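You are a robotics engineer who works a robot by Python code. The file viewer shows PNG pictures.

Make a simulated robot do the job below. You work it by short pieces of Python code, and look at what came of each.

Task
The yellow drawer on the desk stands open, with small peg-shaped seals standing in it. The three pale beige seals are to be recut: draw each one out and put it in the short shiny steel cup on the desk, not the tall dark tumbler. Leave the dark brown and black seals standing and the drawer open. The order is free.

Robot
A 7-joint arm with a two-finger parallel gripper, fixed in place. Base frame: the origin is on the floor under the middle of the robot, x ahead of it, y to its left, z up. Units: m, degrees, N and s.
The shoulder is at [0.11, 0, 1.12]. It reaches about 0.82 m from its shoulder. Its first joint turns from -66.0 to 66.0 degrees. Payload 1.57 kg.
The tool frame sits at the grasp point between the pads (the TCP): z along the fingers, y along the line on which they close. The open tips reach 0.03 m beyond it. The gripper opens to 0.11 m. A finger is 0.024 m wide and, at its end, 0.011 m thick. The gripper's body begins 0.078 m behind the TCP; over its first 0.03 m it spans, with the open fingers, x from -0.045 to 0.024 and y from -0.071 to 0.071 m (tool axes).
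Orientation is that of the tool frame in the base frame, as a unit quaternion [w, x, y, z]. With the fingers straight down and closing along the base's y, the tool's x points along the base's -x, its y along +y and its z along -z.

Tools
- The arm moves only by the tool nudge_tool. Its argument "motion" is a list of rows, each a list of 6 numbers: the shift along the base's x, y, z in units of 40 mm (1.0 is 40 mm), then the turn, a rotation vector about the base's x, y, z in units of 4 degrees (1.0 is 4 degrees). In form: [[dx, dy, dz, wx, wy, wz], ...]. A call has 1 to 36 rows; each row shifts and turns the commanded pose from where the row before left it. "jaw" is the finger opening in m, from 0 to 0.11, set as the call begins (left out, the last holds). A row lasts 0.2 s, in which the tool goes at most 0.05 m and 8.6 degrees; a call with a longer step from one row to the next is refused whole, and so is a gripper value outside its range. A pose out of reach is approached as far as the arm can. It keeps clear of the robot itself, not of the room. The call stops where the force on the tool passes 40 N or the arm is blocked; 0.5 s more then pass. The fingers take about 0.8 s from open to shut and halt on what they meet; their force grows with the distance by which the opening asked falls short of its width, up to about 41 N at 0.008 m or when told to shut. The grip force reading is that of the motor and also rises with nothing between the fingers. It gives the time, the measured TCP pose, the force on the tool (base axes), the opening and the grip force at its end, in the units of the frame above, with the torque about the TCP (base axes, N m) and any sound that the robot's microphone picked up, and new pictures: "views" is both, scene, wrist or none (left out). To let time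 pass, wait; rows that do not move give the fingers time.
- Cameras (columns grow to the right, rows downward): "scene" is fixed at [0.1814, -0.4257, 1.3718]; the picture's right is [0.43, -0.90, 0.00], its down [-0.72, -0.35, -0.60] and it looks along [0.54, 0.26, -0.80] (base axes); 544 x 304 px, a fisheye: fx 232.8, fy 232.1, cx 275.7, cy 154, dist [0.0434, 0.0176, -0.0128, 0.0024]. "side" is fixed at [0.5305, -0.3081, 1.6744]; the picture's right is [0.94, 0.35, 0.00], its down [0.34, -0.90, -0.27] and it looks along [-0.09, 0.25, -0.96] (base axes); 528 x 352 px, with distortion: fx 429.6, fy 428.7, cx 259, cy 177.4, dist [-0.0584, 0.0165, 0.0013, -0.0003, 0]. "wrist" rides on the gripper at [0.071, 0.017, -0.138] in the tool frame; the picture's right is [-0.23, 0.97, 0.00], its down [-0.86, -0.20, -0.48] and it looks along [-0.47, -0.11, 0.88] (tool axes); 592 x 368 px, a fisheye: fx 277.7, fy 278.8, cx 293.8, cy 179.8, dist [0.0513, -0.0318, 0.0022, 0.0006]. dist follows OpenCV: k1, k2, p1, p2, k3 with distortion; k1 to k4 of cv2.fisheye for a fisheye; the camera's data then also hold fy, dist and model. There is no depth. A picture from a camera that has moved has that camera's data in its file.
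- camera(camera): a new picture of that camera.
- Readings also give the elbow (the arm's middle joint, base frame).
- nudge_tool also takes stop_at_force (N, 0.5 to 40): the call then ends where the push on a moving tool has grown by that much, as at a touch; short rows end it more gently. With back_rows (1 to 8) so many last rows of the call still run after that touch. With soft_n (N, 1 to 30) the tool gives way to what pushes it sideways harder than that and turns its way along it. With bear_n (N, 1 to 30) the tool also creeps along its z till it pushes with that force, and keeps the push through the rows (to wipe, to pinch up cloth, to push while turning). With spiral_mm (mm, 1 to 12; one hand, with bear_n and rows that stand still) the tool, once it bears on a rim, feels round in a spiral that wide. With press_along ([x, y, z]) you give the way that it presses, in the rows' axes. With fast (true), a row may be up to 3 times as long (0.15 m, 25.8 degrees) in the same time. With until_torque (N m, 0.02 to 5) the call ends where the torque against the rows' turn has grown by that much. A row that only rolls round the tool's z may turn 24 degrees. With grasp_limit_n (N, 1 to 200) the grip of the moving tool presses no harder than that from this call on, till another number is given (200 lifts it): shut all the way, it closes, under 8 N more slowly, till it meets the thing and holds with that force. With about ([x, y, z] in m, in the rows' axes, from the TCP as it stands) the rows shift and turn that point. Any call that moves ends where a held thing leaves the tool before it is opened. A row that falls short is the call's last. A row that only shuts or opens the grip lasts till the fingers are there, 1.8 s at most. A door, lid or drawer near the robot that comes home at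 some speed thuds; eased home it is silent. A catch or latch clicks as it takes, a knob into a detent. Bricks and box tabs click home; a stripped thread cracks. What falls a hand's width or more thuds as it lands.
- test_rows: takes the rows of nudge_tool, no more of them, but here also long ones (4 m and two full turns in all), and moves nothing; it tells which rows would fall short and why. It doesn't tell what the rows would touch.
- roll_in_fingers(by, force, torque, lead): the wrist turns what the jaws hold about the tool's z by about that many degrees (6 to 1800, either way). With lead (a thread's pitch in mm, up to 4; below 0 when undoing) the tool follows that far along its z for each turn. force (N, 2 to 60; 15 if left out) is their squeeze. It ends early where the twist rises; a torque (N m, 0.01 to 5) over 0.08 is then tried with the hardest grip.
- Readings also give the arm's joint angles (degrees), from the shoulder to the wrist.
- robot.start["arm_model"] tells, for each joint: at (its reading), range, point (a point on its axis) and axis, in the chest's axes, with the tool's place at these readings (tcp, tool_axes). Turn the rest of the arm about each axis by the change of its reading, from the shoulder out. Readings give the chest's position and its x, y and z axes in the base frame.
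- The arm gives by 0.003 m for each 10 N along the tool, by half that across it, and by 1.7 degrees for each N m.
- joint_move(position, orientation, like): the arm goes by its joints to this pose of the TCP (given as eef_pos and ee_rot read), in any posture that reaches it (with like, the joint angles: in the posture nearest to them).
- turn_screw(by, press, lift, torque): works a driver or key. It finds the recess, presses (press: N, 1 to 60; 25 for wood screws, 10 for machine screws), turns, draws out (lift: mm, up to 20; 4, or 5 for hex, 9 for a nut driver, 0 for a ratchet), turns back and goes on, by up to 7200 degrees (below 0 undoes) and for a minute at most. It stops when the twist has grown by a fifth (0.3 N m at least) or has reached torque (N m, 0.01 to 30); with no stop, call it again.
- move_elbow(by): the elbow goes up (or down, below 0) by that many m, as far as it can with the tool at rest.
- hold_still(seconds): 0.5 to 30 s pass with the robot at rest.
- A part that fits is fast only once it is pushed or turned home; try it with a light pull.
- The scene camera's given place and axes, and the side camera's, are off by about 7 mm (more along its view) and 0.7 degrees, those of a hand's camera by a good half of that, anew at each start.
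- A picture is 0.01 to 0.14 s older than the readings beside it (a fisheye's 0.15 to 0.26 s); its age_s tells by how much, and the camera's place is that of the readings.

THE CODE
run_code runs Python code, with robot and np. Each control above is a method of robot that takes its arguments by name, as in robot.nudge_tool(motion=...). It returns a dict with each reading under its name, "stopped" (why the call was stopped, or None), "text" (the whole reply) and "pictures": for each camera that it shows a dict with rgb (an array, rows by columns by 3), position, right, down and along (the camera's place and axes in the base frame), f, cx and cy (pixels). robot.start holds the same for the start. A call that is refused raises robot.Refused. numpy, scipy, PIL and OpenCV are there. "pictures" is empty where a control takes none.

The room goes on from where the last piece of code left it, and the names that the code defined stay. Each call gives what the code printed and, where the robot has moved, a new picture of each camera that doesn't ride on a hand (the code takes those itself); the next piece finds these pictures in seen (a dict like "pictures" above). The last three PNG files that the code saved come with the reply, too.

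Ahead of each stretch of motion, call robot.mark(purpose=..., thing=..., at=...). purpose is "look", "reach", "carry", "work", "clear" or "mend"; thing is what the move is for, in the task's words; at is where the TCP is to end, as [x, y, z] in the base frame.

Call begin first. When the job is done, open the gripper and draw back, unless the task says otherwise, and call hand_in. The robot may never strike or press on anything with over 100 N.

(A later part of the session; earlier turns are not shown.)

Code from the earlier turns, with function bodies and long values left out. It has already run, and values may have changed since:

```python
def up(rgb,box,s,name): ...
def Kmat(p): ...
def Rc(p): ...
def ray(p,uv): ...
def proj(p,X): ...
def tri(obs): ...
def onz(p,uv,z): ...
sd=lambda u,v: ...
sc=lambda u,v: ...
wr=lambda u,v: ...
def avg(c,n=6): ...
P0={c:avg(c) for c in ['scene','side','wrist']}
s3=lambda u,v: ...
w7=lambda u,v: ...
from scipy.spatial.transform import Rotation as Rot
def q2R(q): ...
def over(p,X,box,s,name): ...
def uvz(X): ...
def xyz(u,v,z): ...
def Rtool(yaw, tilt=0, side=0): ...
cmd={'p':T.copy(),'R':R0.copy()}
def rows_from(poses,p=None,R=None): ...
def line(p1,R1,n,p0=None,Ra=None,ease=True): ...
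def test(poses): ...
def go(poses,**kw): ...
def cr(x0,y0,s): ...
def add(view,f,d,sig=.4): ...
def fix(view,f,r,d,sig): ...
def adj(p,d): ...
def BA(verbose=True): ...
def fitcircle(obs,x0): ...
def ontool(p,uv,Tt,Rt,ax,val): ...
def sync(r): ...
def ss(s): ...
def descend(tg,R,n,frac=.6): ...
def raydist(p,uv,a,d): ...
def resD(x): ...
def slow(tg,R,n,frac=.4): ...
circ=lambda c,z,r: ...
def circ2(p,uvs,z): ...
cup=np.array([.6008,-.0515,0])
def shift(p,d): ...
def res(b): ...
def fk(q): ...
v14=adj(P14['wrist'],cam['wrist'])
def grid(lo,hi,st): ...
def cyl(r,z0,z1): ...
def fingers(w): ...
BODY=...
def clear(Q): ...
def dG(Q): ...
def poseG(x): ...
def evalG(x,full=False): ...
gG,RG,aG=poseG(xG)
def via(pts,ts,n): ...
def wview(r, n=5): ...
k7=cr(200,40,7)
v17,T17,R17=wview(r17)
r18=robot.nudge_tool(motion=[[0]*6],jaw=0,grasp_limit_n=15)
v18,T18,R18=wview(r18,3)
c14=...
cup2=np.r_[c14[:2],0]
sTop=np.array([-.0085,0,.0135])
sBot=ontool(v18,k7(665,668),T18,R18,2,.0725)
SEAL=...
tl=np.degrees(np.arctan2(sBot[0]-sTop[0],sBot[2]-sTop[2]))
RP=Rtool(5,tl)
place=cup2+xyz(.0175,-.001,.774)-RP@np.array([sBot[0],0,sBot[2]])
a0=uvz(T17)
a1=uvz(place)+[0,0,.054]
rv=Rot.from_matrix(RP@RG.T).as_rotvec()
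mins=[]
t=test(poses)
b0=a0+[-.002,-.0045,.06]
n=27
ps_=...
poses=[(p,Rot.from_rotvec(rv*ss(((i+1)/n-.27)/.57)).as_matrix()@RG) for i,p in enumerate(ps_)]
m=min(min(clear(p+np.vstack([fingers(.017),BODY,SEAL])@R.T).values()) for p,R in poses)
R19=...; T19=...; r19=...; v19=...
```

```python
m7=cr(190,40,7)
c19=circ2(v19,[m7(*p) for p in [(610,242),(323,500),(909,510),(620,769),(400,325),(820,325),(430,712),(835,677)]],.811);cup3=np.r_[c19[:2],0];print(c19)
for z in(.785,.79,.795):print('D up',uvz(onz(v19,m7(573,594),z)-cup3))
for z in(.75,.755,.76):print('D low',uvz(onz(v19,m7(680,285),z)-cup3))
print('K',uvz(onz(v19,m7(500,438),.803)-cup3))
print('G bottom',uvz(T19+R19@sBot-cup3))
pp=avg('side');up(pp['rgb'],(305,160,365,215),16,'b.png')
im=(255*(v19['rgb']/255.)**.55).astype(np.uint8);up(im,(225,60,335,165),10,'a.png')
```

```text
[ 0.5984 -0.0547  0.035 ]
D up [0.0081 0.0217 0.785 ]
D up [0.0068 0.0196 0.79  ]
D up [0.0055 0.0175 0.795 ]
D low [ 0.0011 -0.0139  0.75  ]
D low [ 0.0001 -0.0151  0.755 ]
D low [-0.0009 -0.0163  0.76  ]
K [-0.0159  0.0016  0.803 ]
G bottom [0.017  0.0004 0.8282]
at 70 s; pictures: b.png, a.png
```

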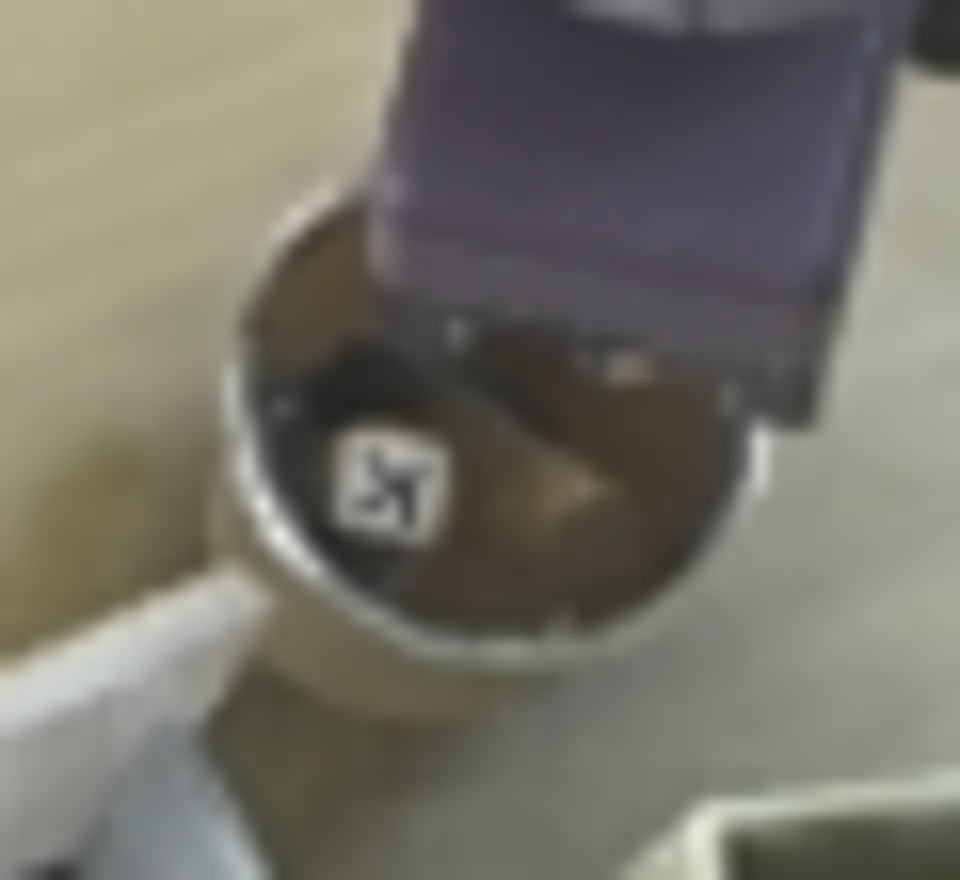

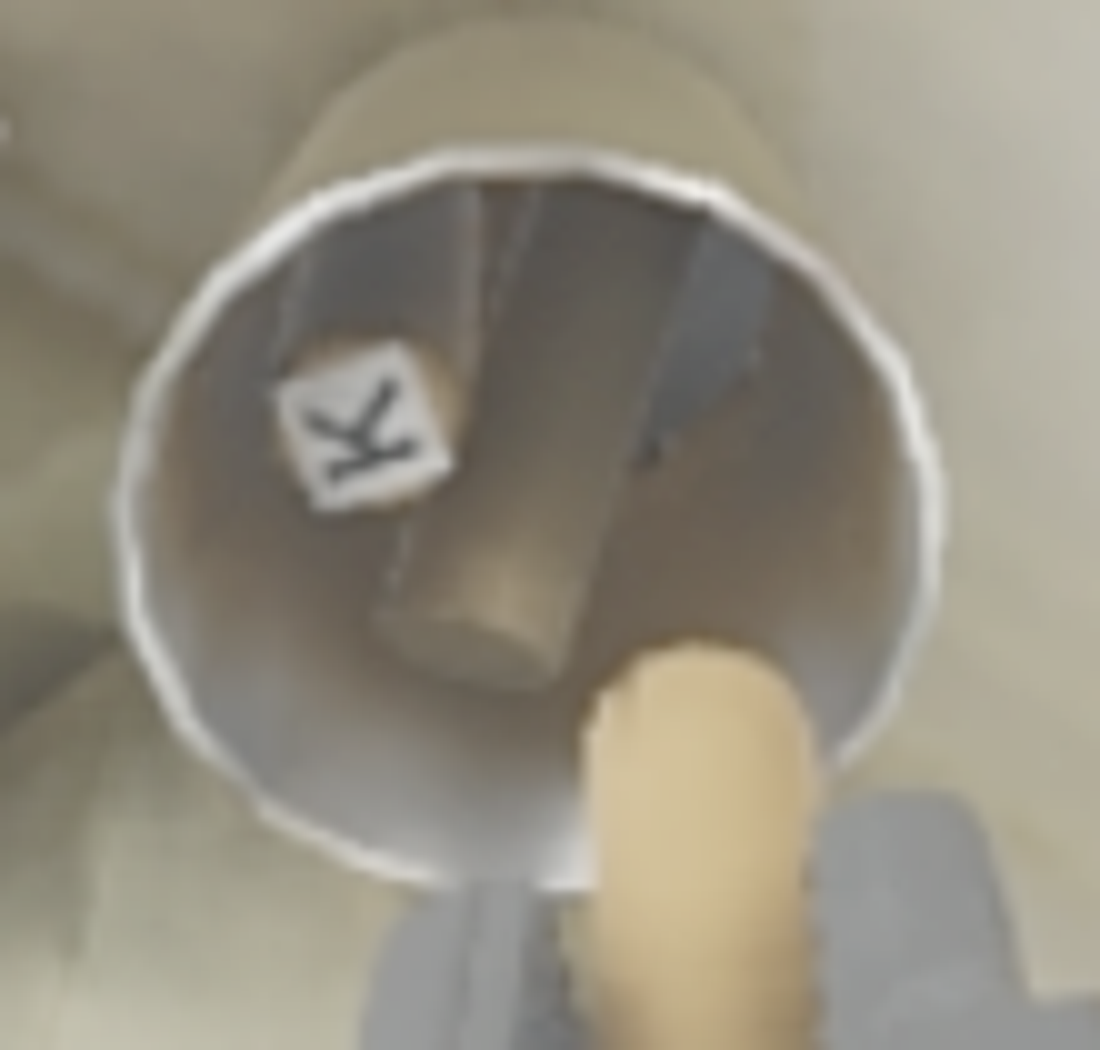

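```python
sync(r19);place=cup3+xyz(.018,-.003,.7735)-R19@sBot
robot.mark(purpose='carry',thing='pale beige seal (G) into the short steel cup',at=[float(a) for a in place])
r20=go(slow(place,RP,12,.4),stop_at_force=2.5)
print(uvz(r20['eef_pos']+R19@sBot-cup3))
if r20['eef_pos'][2]<.852:
    robot.mark(purpose='clear',thing='pale beige seal (G) in the steel cup',at=[float(a) for a in place])
    r21=robot.nudge_tool(motion=[[0]*6]*3,jaw=.028);print(r21['text'])
v21,T21,R21=wview(r20,1)
im=(255*(v21['rgb']/255.)**.7).astype(np.uint8);up(im,(200,70,380,230),7,'a.png')
```

```text
t: 73.6
eef_pos: [0.5992, -0.0388, 0.8462]
ee_rot: [0.082, -0.043, 0.996, 0.005]
ft_force: [0.2, -0.6, 1.1]
ft_torque: [0.03, 0.0, -0.01]
gripper_width: 0.0167
gripper_force: 12.4
joint angles: [-0.3, 58.3, 0.1, 89.9, 2.0, 22.4, -6.3]
elbow: [0.4089, 0.0, 1.2745]
joints allow a turn about the tool's z of: [220.0, -220.0]
chest position: [0.1102, 0.0006, 1.12]
chest axes: [[1.0, 0.0, 0.0], [0.0, 1.0, 0.0], [0.0, 0.0, 1.0]]
stopped in row 12: the force on the tool changed by as much as was asked; the commanded pose now lies on the row's line, as far along as the tool got
[ 0.0195 -0.0037  0.7744]
t: 74.5
eef_pos: [0.5992, -0.0387, 0.8463]
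ee_rot: [0.082, -0.043, 0.996, 0.005]
ft_force: [-0.2, 0.7, 0.4]
mean force: [-0.25, -0.05, 0.37]
ft_torque: [-0.01, 0.01, 0.01]
gripper_width: 0.0276
gripper_force: 0.0
joint angles: [-0.3, 58.3, 0.1, 89.9, 2.0, 22.4, -6.3]
elbow: [0.4089, 0.0, 1.2745]
joints allow a turn about the tool's z of: [220.0, -220.0]
chest position: [0.1102, 0.0006, 1.12]
chest axes: [[1.0, 0.0, 0.0], [0.0, 1.0, 0.0], [0.0, 0.0, 1.0]]
at 75 s; pictures: scene, side, a.png
```

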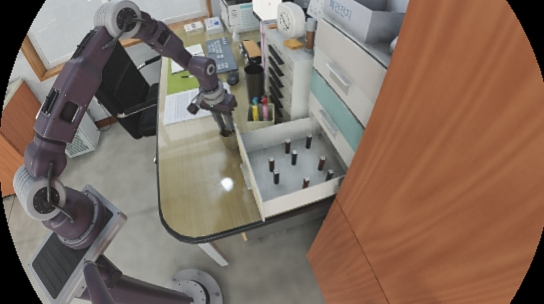

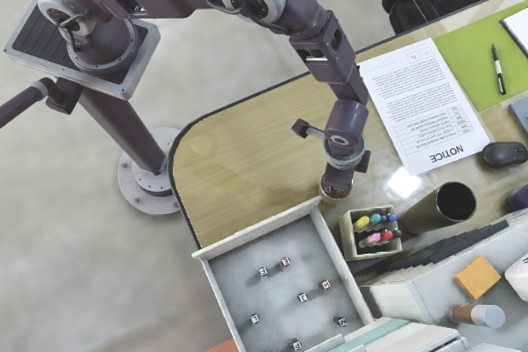

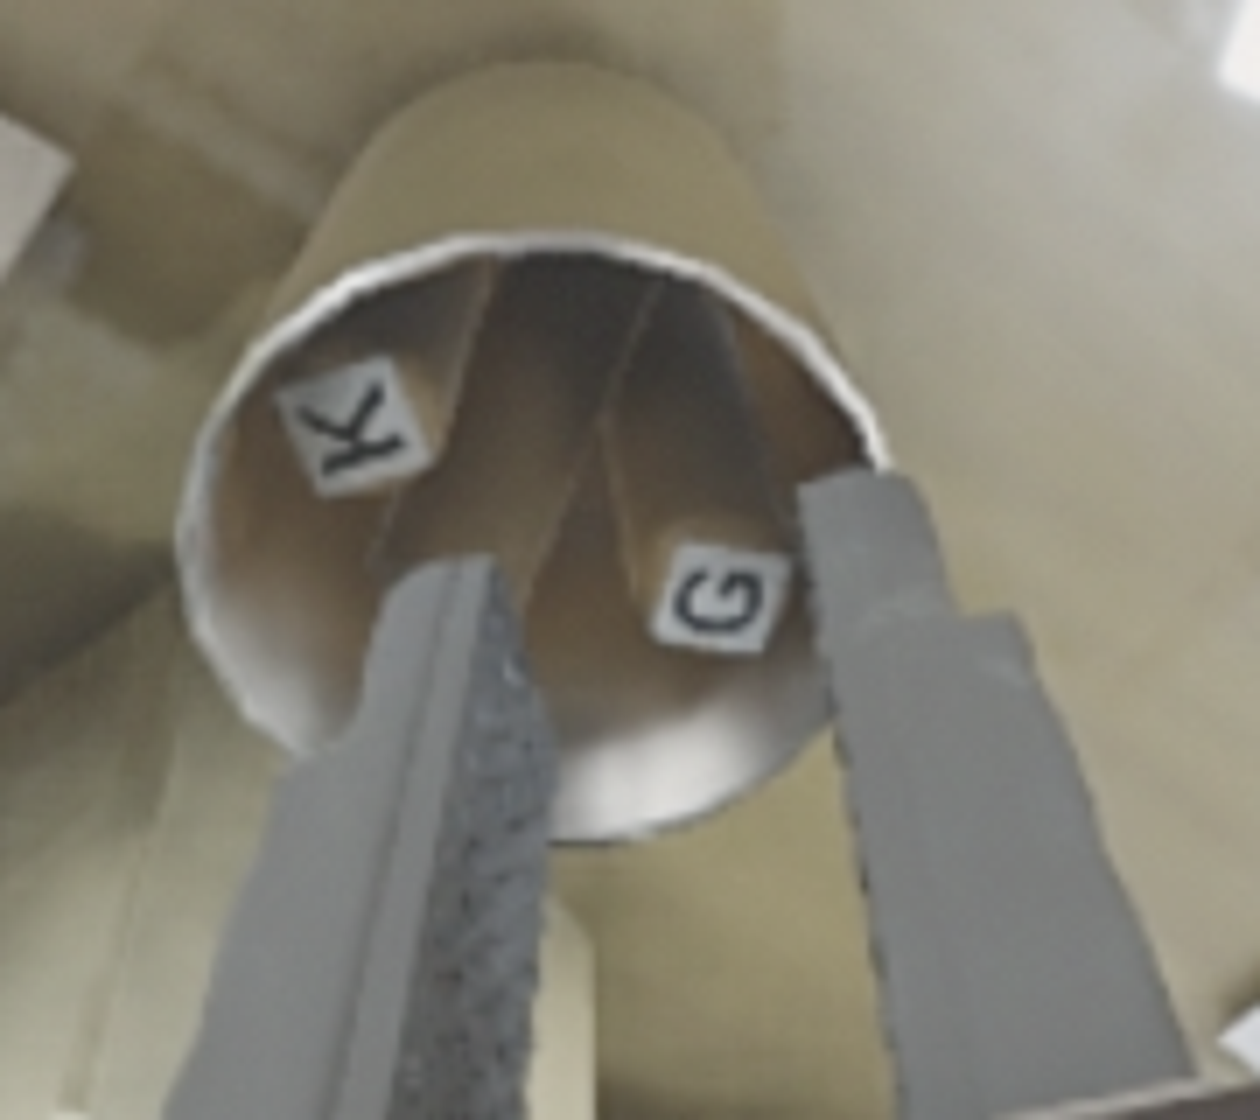

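```python
cmd['R']=RP;sync(r21);p0=cmd['p'].copy();end=np.array([.50,.02,1.01]);n=12
robot.mark(purpose='clear',thing='short steel cup with the three beige seals',at=[float(a) for a in end])
poses=[]
for i in range(1,n+1):
    s=i/n;a=ss((s-.12)/.88);h=np.sin(s*np.pi/2)*.5+.5*ss(s);poses.append((p0+(end-p0)*np.array([a,a,h]),RP))
r22=go(poses,jaw=.07)
PF={c:avg(c) for c in ['side','scene','wrist']}
up(np.hstack([P0['side']['rgb'][155:352,185:415],PF['side']['rgb'][155:352,185:415]]),(0,0,460,197),4,'a.png')
up(PF['scene']['rgb'],(210,90,350,230),8,'b.png')
up(PF['side']['rgb'],(305,160,365,215),14,'c.png')
```

```text
t: 77.3
eef_pos: [0.5002, 0.0198, 1.0099]
ee_rot: [0.084, -0.042, 0.996, 0.005]
ft_force: [-0.1, 0.0, 1.0]
ft_torque: [-0.01, 0.0, -0.02]
gripper_width: 0.0701
gripper_force: 0.1
joint angles: [-14.1, 26.0, -5.3, 113.5, 3.2, 31.1, 2.1]
elbow: [0.279, 0.0383, 1.4081]
joints allow a turn about the tool's z of: [230.0, -240.0]
chest position: [0.1102, 0.0006, 1.12]
chest axes: [[1.0, 0.0, 0.0], [0.0, 1.0, 0.0], [0.0, 0.0, 1.0]]
at 77 s; pictures: scene, side, a.png, b.png, c.png
```

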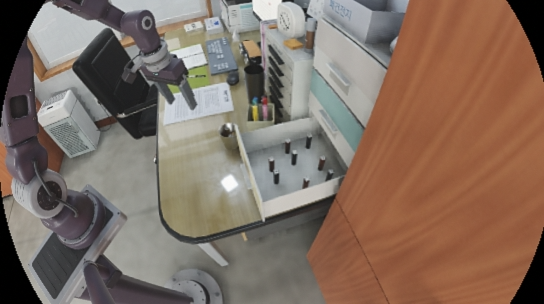

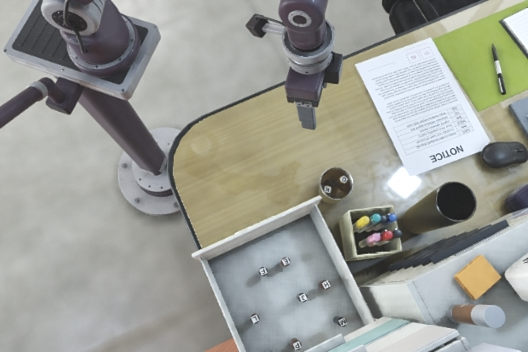

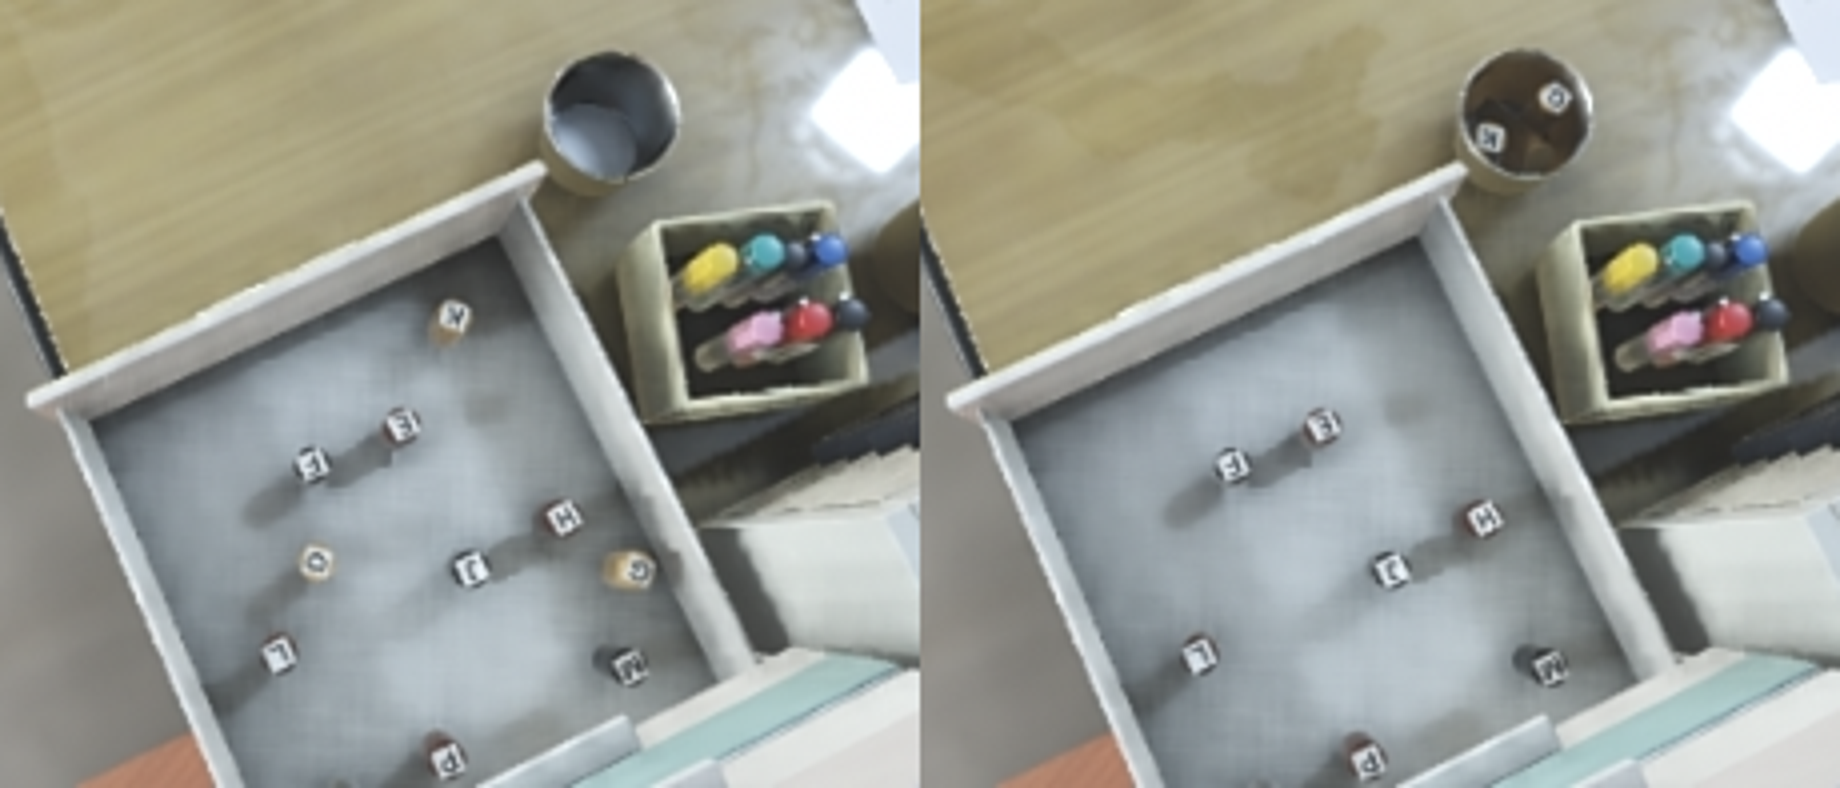

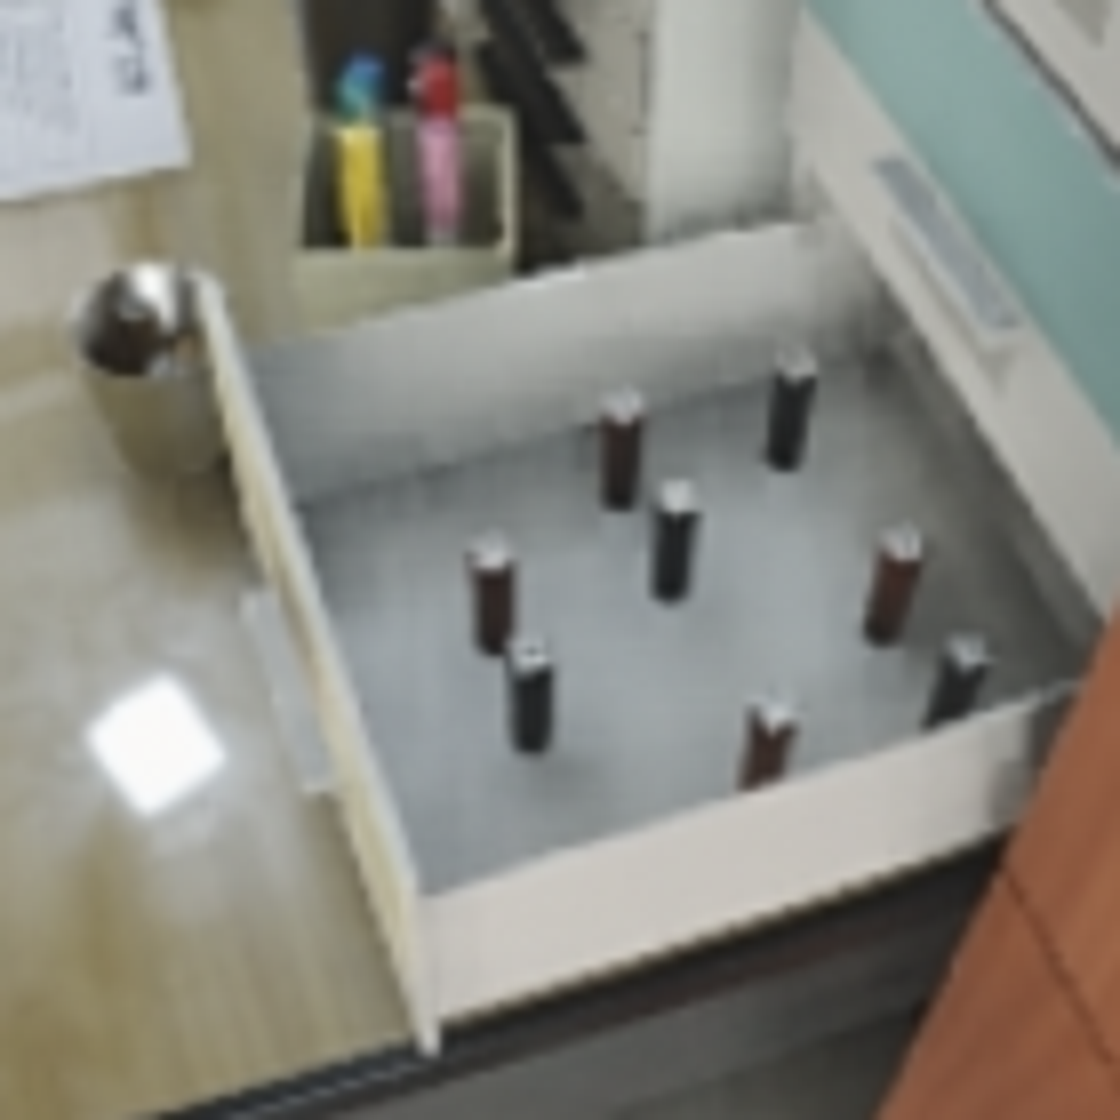

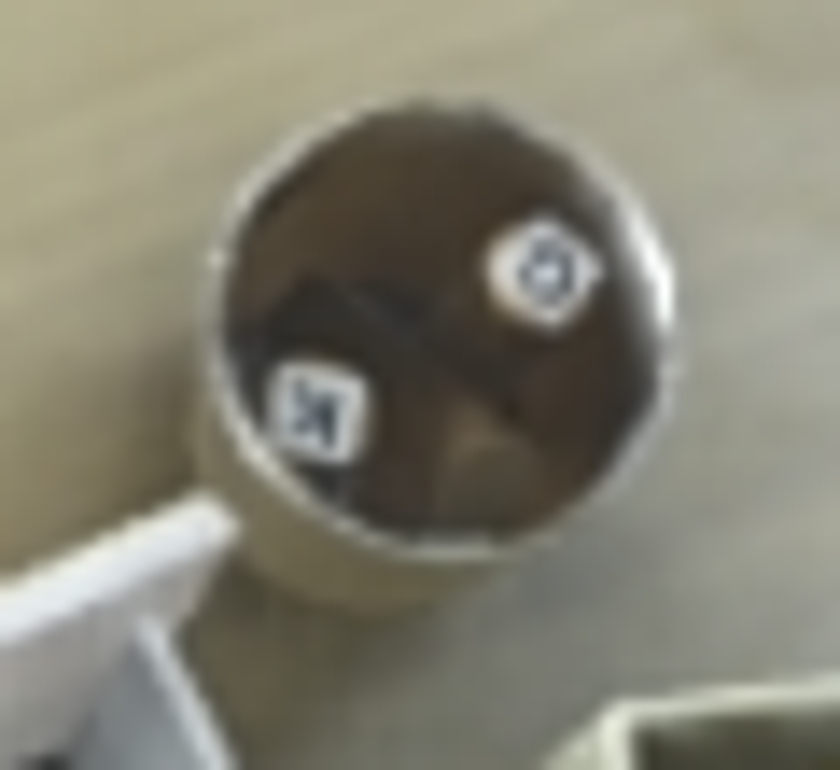

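Request:
hand_in()

```text
Handed in.
```

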